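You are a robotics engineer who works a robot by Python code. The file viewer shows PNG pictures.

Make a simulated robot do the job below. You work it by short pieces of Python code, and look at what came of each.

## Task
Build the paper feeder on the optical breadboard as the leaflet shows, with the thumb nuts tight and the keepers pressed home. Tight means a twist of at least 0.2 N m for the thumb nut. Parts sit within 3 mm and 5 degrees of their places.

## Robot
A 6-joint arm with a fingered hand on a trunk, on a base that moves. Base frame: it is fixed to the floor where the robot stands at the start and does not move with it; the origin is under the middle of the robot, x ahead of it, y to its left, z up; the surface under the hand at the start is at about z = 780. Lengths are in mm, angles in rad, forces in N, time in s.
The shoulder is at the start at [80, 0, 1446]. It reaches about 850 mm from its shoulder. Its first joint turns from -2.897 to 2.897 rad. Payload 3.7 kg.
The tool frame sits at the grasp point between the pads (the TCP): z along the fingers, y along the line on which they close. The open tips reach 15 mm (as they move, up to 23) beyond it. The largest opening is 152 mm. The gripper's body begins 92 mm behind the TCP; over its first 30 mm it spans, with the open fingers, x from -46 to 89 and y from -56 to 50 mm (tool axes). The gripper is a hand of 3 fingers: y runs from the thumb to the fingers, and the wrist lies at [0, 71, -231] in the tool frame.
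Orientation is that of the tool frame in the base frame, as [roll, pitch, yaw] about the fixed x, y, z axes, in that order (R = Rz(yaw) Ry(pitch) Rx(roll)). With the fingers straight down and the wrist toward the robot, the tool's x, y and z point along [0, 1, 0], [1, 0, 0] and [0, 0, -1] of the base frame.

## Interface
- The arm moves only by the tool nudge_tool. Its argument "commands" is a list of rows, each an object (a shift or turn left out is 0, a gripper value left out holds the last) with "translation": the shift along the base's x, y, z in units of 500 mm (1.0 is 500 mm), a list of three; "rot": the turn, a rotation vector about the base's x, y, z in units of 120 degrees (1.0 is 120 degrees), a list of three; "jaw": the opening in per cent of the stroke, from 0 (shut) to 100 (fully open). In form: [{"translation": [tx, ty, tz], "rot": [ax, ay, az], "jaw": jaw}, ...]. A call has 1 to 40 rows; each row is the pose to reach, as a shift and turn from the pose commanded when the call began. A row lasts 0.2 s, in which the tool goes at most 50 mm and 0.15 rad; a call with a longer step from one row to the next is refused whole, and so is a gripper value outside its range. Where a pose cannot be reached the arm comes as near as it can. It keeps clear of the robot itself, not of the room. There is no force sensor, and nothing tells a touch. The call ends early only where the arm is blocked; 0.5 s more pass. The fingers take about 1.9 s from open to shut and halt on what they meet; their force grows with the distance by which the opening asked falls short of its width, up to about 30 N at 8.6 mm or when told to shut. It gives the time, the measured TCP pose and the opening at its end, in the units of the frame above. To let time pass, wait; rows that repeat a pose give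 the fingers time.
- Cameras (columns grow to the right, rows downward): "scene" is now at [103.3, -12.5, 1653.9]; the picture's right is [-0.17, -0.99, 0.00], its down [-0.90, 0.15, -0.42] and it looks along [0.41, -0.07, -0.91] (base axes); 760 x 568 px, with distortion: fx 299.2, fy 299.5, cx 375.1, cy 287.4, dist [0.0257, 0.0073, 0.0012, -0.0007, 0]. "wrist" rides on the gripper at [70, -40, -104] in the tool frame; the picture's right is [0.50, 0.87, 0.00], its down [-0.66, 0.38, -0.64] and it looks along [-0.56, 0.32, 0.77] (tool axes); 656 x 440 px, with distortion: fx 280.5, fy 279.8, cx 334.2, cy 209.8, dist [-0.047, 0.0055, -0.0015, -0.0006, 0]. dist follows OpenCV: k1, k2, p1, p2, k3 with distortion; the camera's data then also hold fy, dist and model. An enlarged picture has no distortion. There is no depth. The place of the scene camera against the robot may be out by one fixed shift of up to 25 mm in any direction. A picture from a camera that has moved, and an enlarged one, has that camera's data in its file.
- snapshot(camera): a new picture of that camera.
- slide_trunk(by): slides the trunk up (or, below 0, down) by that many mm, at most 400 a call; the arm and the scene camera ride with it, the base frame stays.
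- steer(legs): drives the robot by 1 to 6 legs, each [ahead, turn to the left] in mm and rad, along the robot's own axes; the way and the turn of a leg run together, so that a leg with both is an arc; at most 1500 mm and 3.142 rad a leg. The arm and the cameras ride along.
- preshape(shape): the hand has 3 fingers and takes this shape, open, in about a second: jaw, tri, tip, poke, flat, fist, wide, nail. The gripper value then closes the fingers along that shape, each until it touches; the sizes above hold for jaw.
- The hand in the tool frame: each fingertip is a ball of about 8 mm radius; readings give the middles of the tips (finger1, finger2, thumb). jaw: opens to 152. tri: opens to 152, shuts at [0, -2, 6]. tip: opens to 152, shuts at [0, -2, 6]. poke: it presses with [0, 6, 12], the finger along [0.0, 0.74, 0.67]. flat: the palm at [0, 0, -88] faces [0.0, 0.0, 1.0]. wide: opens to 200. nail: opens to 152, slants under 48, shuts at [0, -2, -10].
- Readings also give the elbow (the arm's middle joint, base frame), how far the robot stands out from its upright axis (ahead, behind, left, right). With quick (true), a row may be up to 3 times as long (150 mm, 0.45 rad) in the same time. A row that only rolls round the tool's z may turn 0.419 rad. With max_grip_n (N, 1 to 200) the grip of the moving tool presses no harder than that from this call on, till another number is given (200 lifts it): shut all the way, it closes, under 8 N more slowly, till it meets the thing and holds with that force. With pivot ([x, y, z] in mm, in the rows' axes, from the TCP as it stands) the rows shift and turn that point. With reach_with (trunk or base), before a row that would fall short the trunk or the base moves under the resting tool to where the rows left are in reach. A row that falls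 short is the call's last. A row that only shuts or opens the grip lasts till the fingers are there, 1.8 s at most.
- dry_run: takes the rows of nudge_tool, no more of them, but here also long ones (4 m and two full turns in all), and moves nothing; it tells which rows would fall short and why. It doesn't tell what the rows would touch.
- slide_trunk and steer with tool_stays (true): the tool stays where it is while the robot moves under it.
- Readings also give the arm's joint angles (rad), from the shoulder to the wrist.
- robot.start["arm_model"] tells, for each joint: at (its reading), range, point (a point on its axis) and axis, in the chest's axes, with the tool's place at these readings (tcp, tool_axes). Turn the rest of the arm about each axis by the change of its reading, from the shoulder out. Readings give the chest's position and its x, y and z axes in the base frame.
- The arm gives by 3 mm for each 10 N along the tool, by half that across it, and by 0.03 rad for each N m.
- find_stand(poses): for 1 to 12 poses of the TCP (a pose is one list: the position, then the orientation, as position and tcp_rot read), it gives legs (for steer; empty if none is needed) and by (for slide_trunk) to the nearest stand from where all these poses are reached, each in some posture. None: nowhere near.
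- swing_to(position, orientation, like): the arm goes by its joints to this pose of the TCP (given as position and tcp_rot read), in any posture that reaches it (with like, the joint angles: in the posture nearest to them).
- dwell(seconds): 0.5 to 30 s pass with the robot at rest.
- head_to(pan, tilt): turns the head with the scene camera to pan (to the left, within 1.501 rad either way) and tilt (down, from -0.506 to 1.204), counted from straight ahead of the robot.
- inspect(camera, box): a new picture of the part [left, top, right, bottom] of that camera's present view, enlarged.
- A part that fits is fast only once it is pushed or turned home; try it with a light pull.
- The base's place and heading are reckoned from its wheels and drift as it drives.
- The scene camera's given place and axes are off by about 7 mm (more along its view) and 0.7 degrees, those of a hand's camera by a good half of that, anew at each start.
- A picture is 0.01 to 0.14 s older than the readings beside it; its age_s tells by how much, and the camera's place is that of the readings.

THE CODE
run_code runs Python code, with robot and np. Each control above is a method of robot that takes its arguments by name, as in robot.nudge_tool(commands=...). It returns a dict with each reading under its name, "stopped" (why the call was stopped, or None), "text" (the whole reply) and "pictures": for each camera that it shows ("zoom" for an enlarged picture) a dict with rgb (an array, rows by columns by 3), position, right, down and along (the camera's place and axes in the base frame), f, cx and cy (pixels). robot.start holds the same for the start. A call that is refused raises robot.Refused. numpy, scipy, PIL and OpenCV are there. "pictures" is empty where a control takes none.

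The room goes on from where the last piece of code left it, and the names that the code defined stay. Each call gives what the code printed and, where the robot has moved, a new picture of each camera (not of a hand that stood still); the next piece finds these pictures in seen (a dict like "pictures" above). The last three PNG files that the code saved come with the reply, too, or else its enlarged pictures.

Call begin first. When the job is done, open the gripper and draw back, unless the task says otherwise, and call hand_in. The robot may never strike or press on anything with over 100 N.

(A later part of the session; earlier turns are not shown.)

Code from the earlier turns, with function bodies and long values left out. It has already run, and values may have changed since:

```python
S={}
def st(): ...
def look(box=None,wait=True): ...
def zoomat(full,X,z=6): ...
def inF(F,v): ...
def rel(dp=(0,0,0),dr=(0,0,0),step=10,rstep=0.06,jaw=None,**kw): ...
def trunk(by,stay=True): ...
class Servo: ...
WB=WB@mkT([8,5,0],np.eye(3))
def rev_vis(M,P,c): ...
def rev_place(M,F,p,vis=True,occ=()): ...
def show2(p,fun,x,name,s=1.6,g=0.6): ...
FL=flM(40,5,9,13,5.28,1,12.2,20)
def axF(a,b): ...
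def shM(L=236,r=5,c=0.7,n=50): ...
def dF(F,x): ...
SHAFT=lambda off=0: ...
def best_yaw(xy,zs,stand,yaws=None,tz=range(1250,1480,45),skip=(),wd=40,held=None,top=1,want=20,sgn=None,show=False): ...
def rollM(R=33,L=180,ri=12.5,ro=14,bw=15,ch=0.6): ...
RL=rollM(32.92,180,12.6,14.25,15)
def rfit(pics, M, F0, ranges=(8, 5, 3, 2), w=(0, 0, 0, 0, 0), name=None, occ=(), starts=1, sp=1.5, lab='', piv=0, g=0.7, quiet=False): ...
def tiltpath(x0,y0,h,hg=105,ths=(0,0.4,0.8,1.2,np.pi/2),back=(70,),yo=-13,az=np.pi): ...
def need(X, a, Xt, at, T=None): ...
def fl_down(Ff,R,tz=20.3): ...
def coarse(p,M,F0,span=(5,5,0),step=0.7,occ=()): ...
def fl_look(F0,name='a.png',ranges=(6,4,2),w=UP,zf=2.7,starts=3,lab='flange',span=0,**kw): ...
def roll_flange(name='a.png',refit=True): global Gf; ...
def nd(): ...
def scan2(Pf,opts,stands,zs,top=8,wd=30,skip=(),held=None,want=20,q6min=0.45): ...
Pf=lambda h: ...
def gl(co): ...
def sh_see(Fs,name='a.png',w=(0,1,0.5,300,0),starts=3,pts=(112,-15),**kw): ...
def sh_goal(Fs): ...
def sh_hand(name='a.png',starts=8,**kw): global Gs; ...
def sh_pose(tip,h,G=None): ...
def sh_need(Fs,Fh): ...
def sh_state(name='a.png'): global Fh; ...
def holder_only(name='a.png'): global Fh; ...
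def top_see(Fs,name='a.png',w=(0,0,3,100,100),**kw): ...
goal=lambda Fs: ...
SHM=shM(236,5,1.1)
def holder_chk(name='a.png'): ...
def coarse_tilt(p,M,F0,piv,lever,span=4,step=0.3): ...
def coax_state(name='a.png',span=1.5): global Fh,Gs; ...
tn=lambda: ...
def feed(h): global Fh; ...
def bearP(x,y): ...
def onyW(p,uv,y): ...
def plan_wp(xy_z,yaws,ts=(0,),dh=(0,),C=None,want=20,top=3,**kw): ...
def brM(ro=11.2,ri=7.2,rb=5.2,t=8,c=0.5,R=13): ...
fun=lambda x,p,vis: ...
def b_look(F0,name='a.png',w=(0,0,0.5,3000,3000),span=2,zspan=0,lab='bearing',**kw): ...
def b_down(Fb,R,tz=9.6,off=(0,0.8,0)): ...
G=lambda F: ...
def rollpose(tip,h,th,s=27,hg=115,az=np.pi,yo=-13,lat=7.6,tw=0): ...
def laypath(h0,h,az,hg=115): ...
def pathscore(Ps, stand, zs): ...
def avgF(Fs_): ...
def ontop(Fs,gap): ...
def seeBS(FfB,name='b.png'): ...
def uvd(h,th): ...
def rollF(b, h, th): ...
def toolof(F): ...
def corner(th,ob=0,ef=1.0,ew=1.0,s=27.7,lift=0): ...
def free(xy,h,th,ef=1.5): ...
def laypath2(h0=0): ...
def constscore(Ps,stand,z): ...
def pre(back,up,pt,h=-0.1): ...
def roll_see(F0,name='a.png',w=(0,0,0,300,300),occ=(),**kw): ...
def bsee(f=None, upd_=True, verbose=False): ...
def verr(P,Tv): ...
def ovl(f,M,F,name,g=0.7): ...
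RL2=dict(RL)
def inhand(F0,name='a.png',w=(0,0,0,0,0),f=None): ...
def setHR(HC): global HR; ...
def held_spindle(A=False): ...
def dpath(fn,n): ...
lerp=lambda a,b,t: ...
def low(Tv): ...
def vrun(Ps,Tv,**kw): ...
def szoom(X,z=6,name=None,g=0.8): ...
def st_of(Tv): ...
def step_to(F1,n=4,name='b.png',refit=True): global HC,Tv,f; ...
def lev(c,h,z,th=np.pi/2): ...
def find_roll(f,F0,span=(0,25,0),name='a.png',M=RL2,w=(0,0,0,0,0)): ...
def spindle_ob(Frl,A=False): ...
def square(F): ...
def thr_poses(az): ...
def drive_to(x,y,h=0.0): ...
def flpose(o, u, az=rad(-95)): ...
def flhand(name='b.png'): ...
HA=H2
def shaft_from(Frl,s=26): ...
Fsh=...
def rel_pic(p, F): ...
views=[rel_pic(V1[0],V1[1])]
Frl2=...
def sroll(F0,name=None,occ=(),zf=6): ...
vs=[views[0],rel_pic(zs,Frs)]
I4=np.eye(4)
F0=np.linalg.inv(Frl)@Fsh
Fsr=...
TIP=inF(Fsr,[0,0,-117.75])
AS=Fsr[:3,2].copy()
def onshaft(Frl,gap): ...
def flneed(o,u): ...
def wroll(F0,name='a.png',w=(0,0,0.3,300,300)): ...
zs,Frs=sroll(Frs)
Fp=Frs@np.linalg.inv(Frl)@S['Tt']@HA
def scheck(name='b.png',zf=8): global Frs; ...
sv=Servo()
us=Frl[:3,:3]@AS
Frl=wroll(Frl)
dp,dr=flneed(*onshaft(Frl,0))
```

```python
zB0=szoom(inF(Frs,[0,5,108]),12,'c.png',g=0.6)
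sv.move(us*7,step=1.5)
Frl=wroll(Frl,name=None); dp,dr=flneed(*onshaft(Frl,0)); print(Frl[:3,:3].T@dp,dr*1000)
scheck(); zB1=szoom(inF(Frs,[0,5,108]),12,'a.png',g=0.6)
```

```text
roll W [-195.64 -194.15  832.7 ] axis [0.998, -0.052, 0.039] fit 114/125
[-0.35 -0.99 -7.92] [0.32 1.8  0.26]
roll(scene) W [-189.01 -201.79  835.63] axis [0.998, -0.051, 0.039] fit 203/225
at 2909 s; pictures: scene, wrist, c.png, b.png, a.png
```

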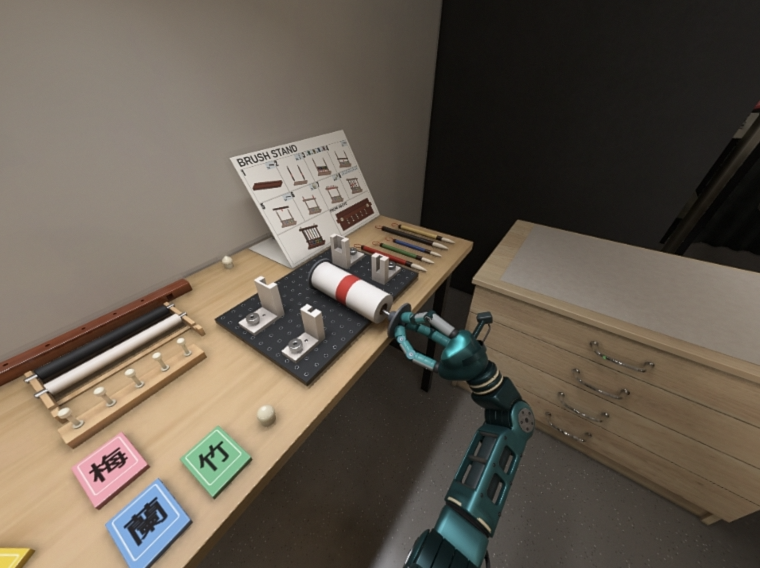

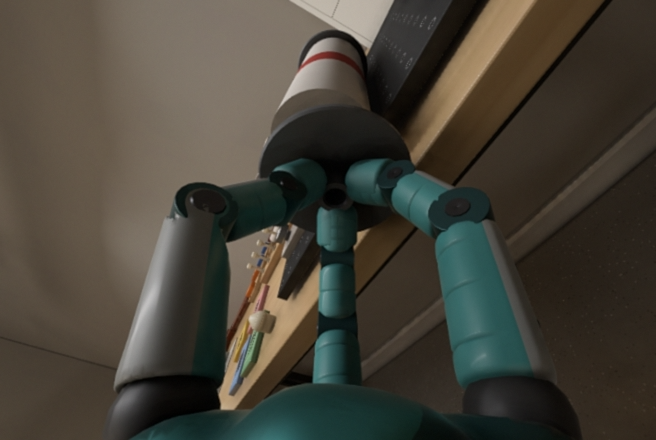

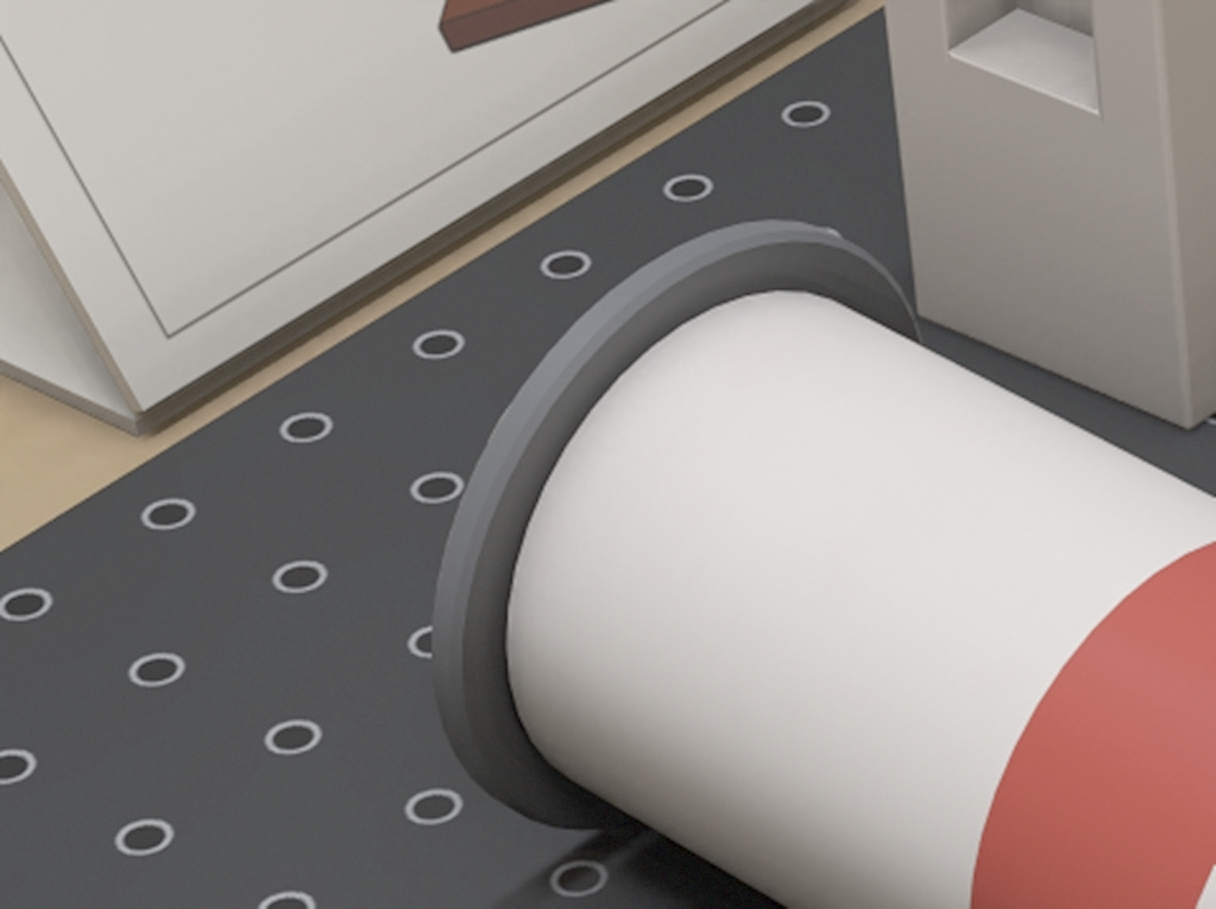

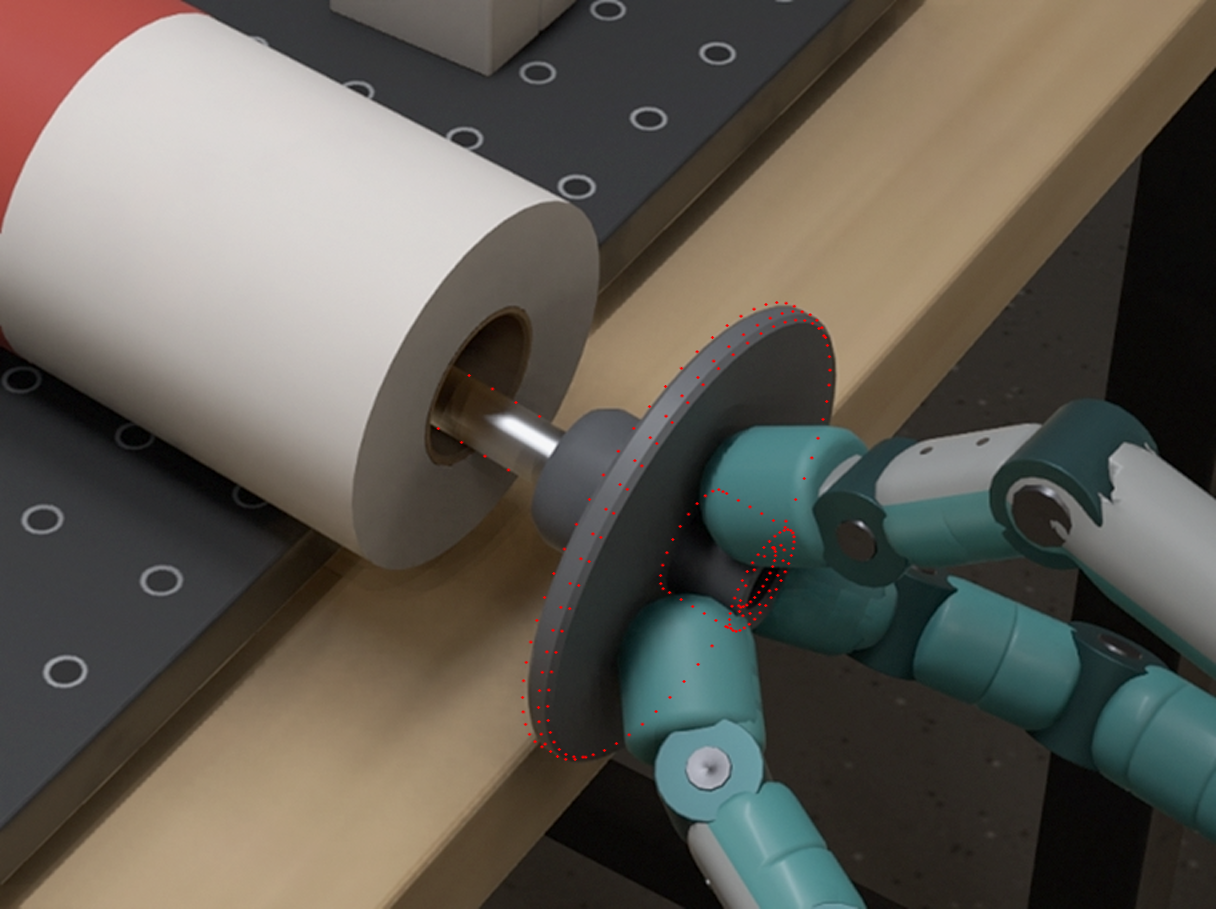

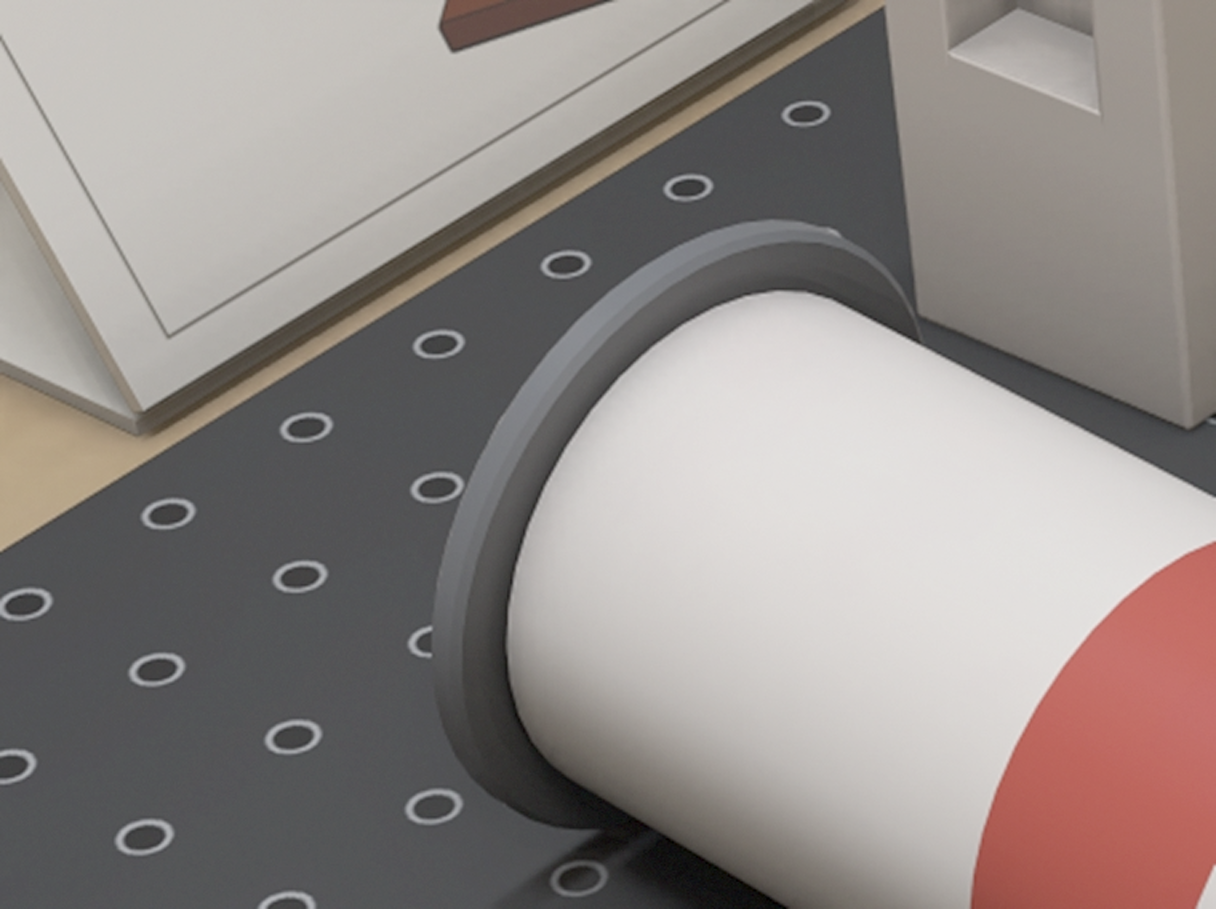

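```python
PB=np.array([0.4,-0.4,90.])
def thr(Frl,frac,depth):
    t=np.array([-1.9*(1-frac),-9.4*(1-frac)-0.1*frac,-114.4]); a=(PB-t)/np.linalg.norm(PB-t)
    return inF(Frl,t+a*(depth-20)),Frl[:3,:3]@a
for frac,depth in [(0.45,11),(1,15),(1,20)]:
    dp,dr=flneed(*thr(Frl,frac,depth)); rel(dp,dr,step=1.5,rstep=0.008)
    Frl=wroll(Frl,name='a.png'); dp,dr=flneed(*thr(Frl,frac,depth)); print(Frl[:3,:3].T@dp,dr*1000)
scheck(); zB1=szoom(inF(Frs,[0,5,108]),12,'c.png',g=0.6)
```

```text
roll W [-195.79 -194.57  832.56] axis [0.998, -0.052, 0.039] fit 117/126
[-1.08  1.19  0.28] [-0.69 -5.07 -4.54]
roll W [-196.56 -194.37  832.19] axis [0.998, -0.053, 0.039] fit 110/117
[0.45 0.58 0.26] [0.88 4.59 0.84]
roll W [-196.42 -194.72  832.61] axis [0.998, -0.052, 0.039] fit 108/114
[-0.11 -0.72  0.52] [-0.61 -2.89  0.99]
roll(scene) W [-189.08 -201.66  835.73] axis [0.998, -0.051, 0.04] fit 182/195
at 2915 s; pictures: scene, wrist, a.png, b.png, c.png
```

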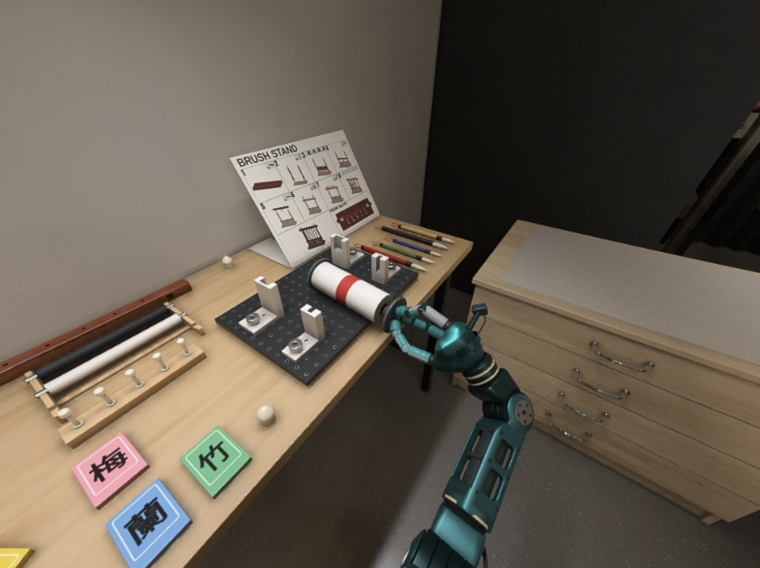

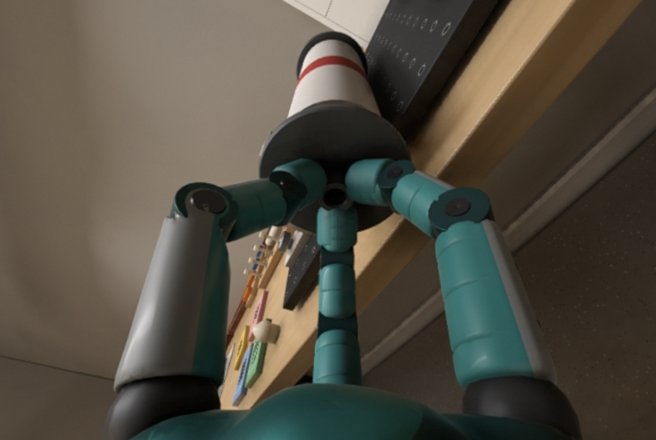

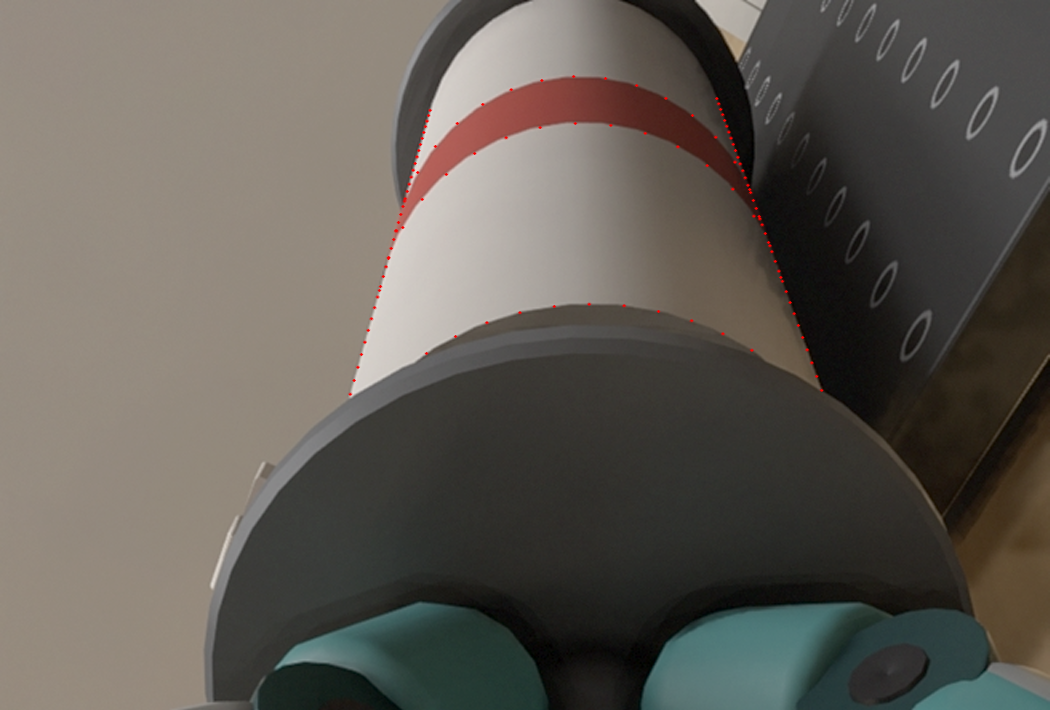

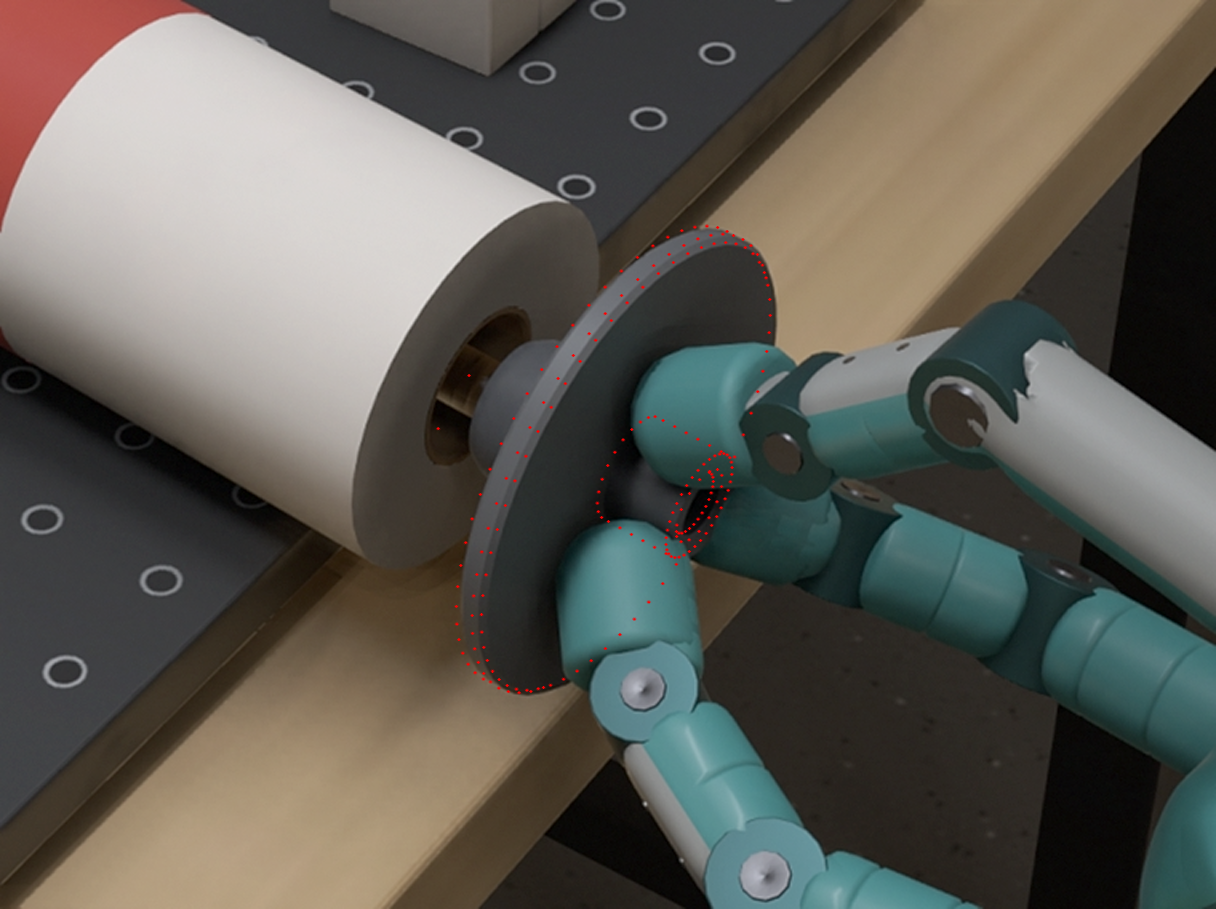

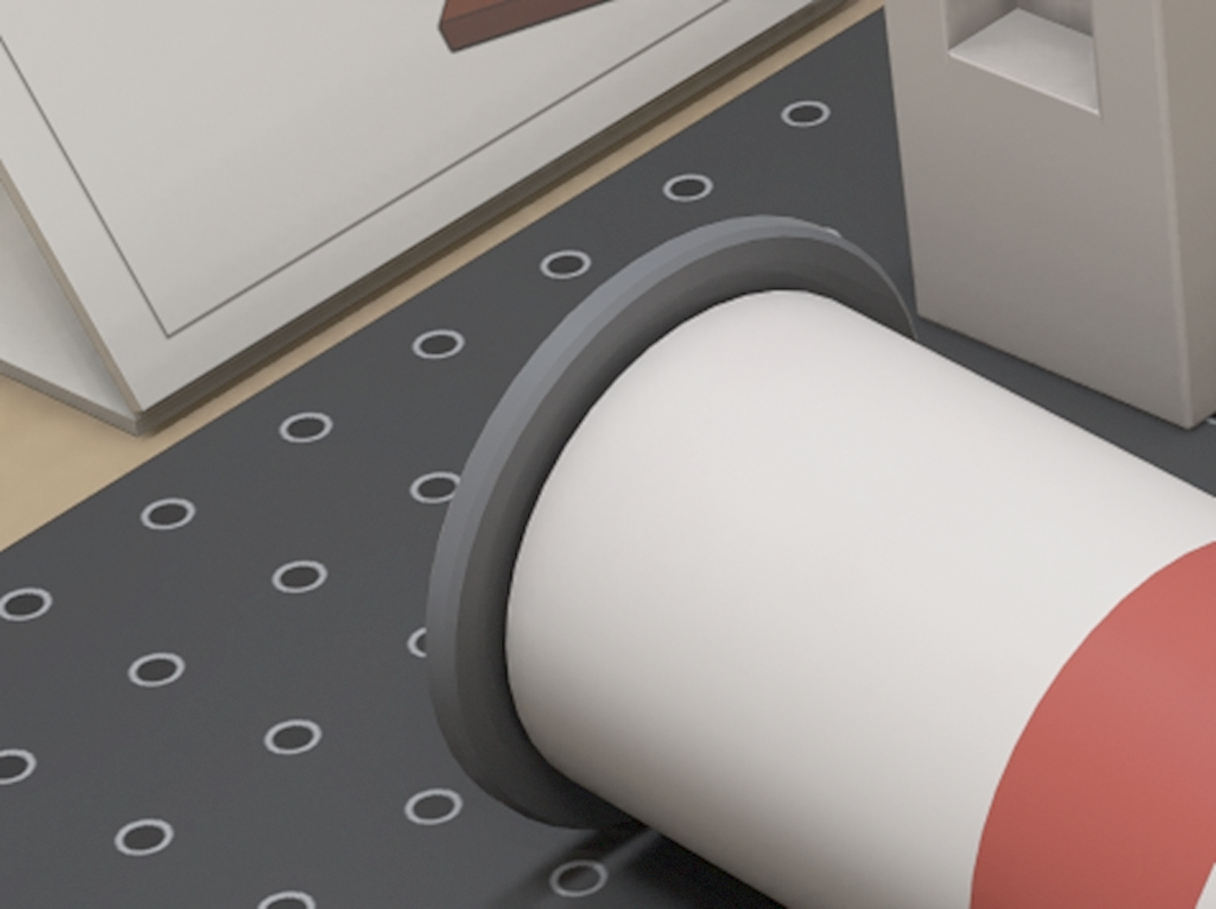

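```python
sv=Servo(); ur=Frl[:3,2].copy(); Fref=Frl.copy()
sv.see(*flneed(*thr(Frl,1,44.4))); sv.move(-ur*22,step=1.2)
Frl=wroll(Frl,name=None); e=flneed(*thr(Frl,1,44.4)); print(Frl[:3,:3].T@e[0],e[1]*1000); sv.see(*e); sv.move(-ur*12,step=1.2)
Frl=wroll(Frl,name='a.png'); e=flneed(*thr(Frl,1,44.4)); print(Frl[:3,:3].T@e[0],e[1]*1000)
scheck(); zB1=szoom(inF(Frs,[0,5,108]),12,'c.png',g=0.6)
```

```text
roll W [-196.6  -194.37  832.41] axis [0.998, -0.051, 0.039] fit 102/109
[ 0.85  0.76 21.9 ] [-0.61 -2.81  1.34]
roll W [-195.24 -194.32  832.61] axis [0.998, -0.052, 0.039] fit 91/99
[-0.65  0.48 13.12] [-0.42 -1.72  1.95]
roll(scene) W [-188.54 -201.56  836.06] axis [0.998, -0.052, 0.039] fit 152/164
at 2919 s; pictures: scene, wrist, a.png, b.png, c.png
```

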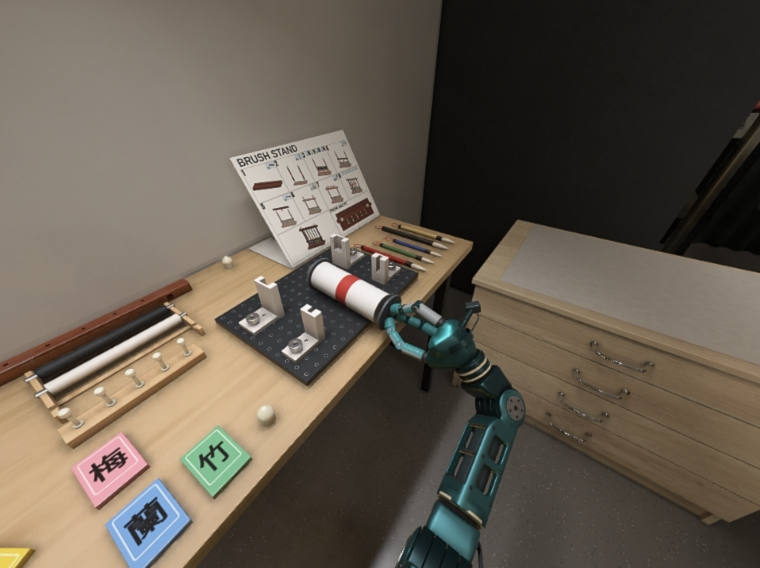

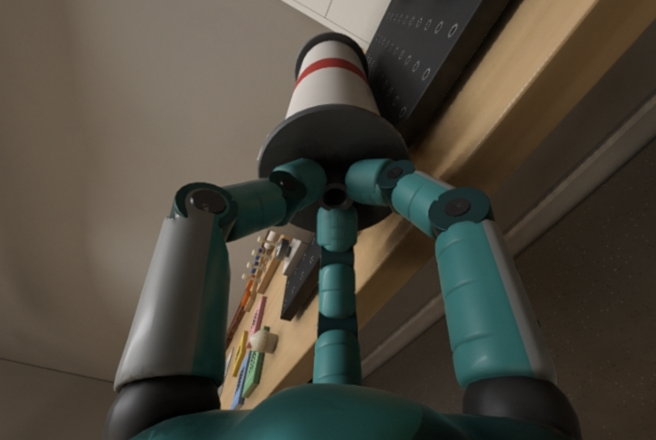

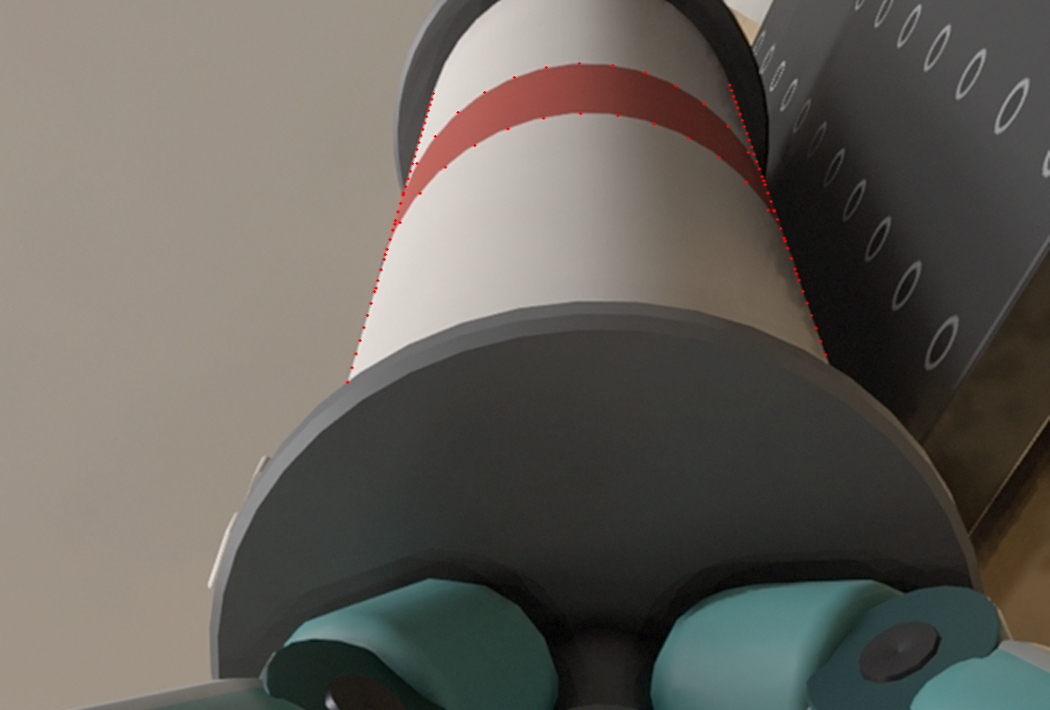

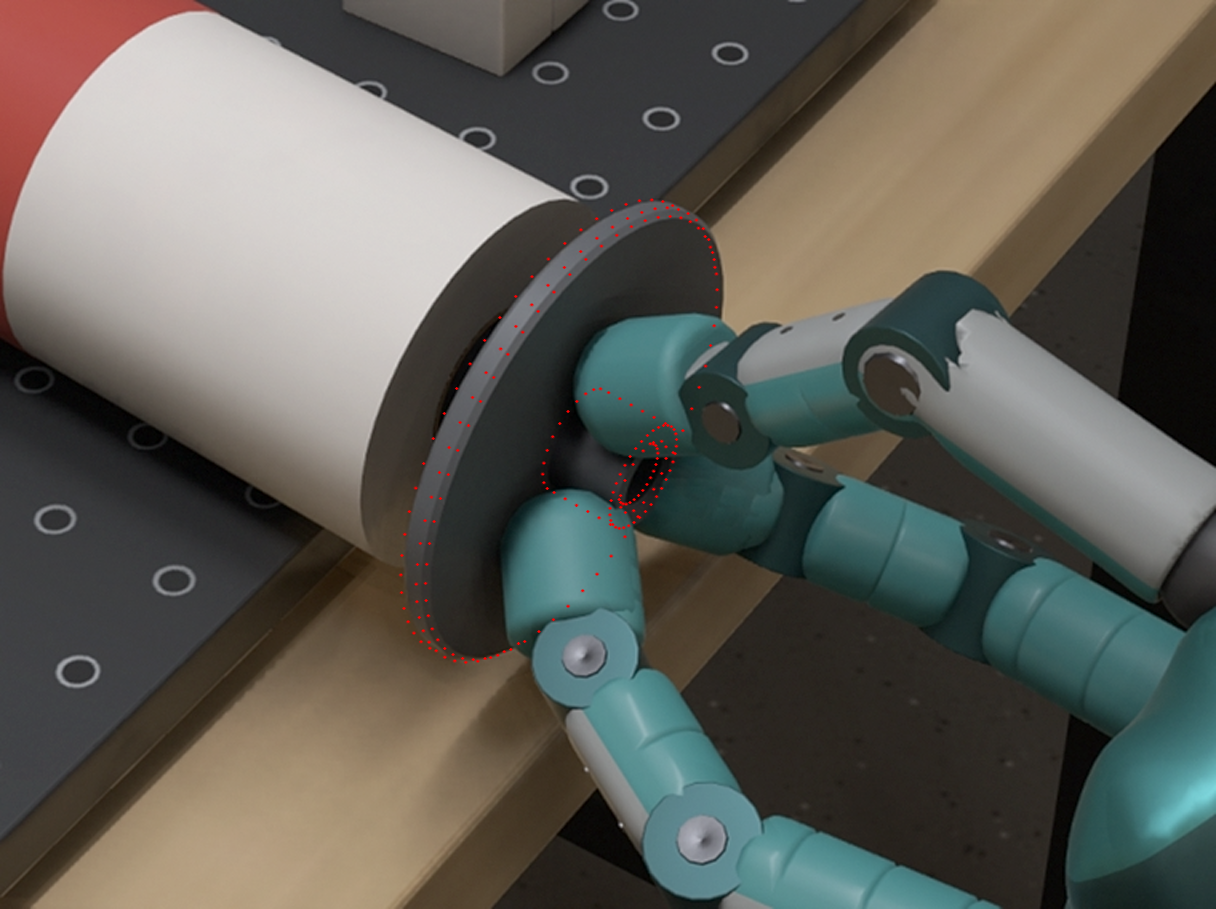

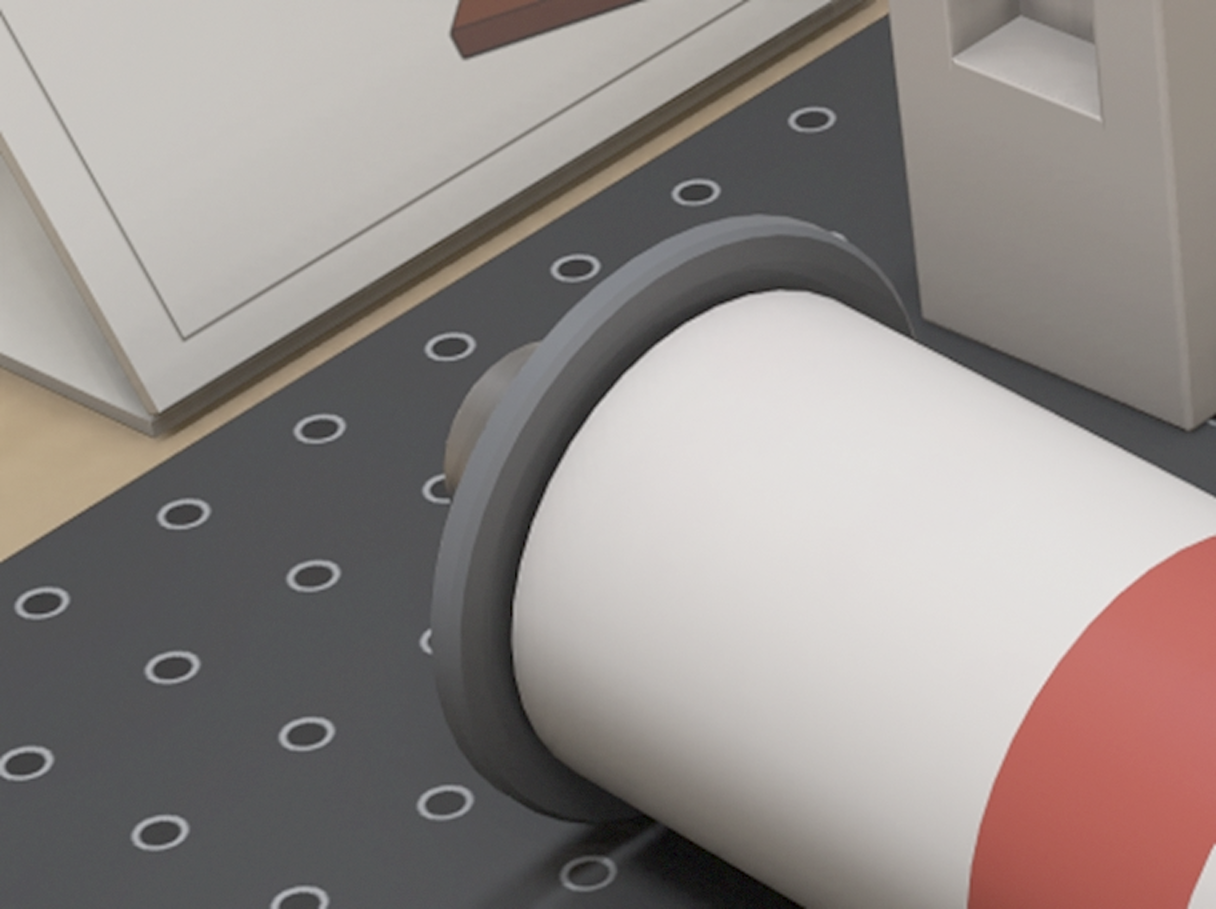

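```python
sv.see(*e); sv.move(-ur*5,step=1.2)
Frl=wroll(Frl,name=None); e=flneed(*thr(Frl,1,44.4)); print(Frl[:3,:3].T@e[0],e[1]*1000); zB1=szoom(inF(Frs,[0,5,108]),12,'a.png',g=0.6)
sv.see(*e); sv.move(ur*1.5,step=1.0)
Frl=wroll(Frl,name=None); e=flneed(*thr(Frl,1,44.4)); print(Frl[:3,:3].T@e[0],e[1]*1000)
scheck(); zB1=szoom(inF(Frs,[0,5,108]),12,'c.png',g=0.6)
```

```text
roll W [-194.46 -194.68  832.56] axis [0.998, -0.05, 0.039] fit 89/95
[-0.44 -1.14  6.  ] [-0.69 -2.79  3.81]
roll W [-194.87 -194.79  832.28] axis [0.998, -0.047, 0.04] fit 85/90
[-0.77 -0.07 -0.6 ] [0.4  3.22 5.87]
roll(scene) W [-188.44 -201.63  836.21] axis [0.998, -0.052, 0.036] fit 111/115
at 2924 s; pictures: scene, wrist, a.png, b.png, c.png
```

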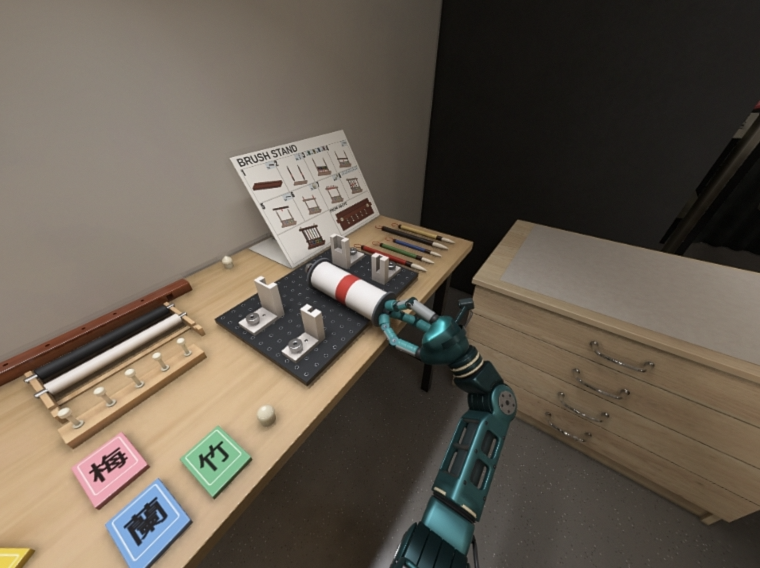

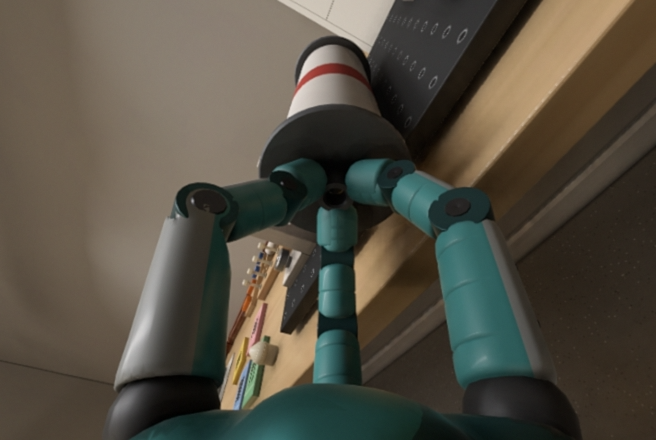

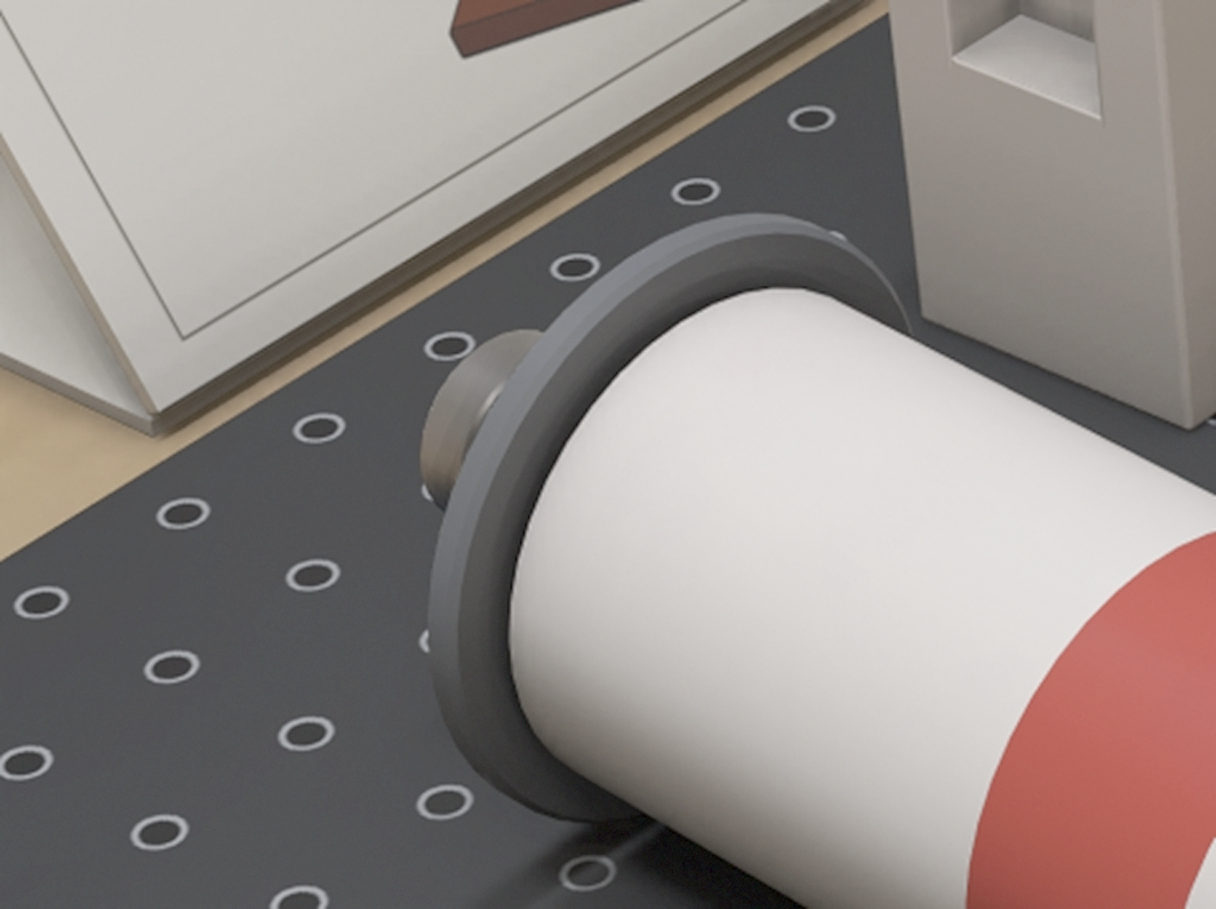

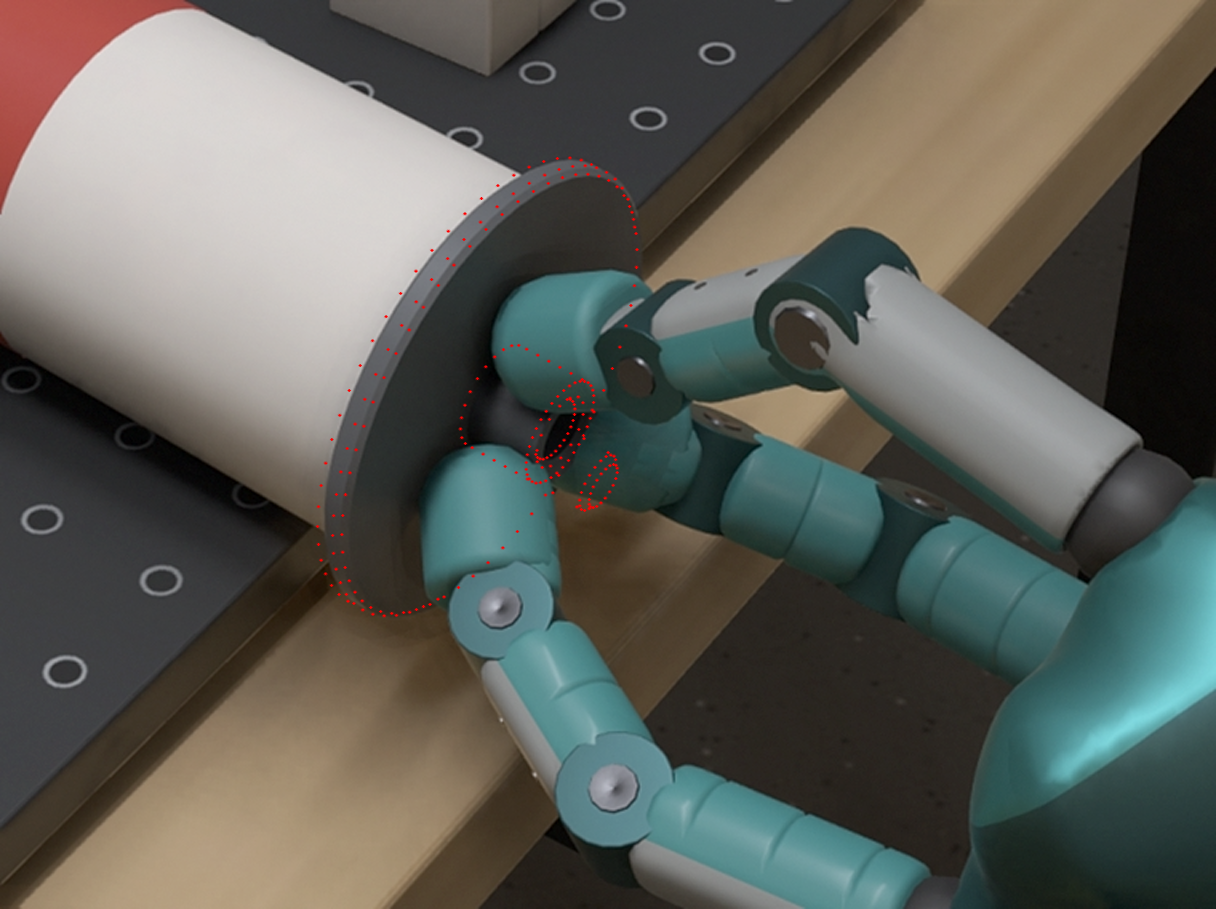

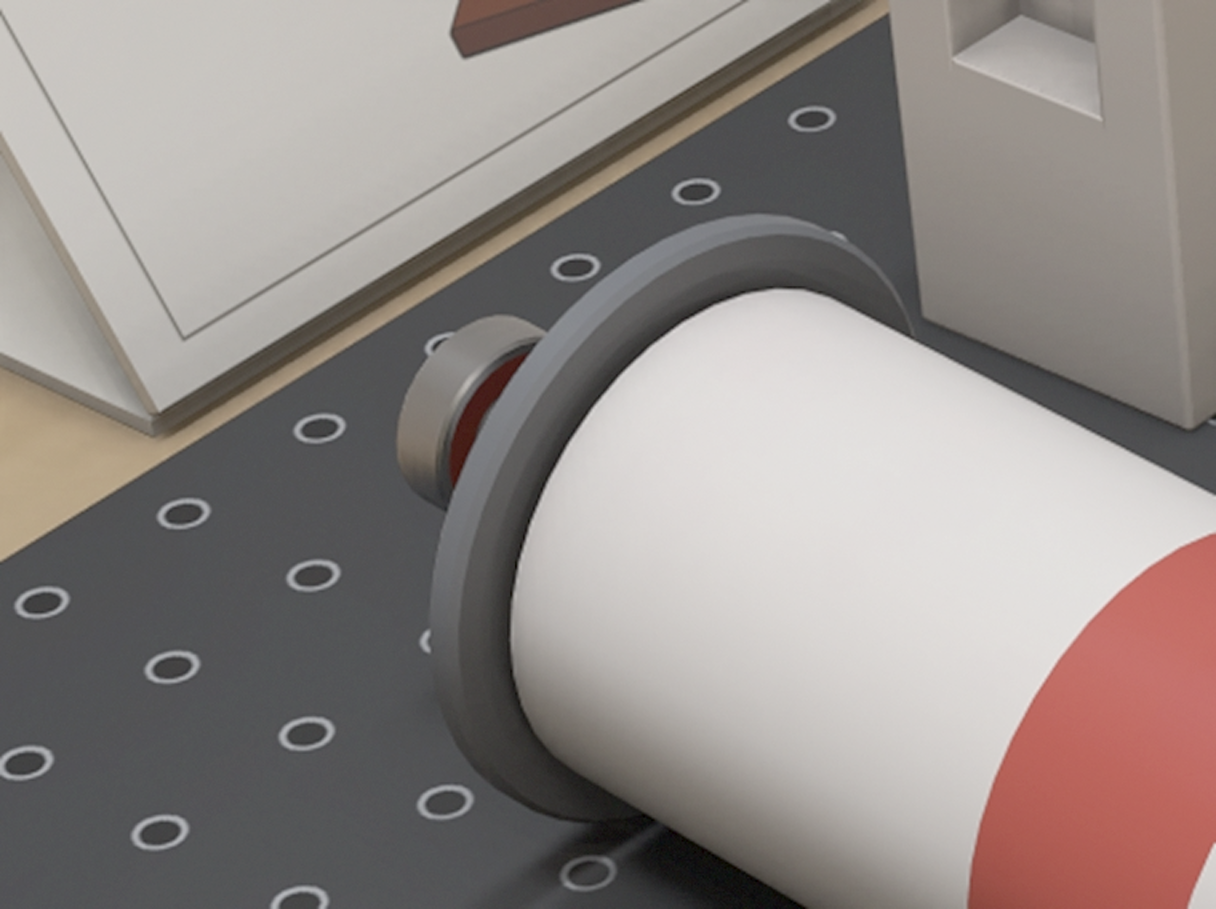

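```python
sv.see(*e); sv.move(ur*5.5+np.array([0,0,-0.3]),step=1.0)
Frl=wroll(Frl,name=None); e=flneed(*thr(Frl,1,44.4)); print(Frl[:3,:3].T@e[0],e[1]*1000)
scheck(); zB1=szoom(inF(Frs,[0,5,108]),12,'c.png',g=0.6); H2=flhand('a.png')
```

```text
roll W [-191.17 -194.75  832.97] axis [0.998, -0.049, 0.039] fit 85/91
[-0.26 -0.24 -1.3 ] [0.61 3.86 3.95]
roll(scene) W [-184.89 -201.68  836.35] axis [0.998, -0.054, 0.036] fit 112/116
flange W [-279.96 -190.06  829.48] axis [-0.998, 0.052, -0.037] fit 161/486
in hand [ 0.66 -1.27 19.64] [  -1.5    11.28 -999.94]
at 2926 s; pictures: scene, wrist, b.png, c.png, a.png
```

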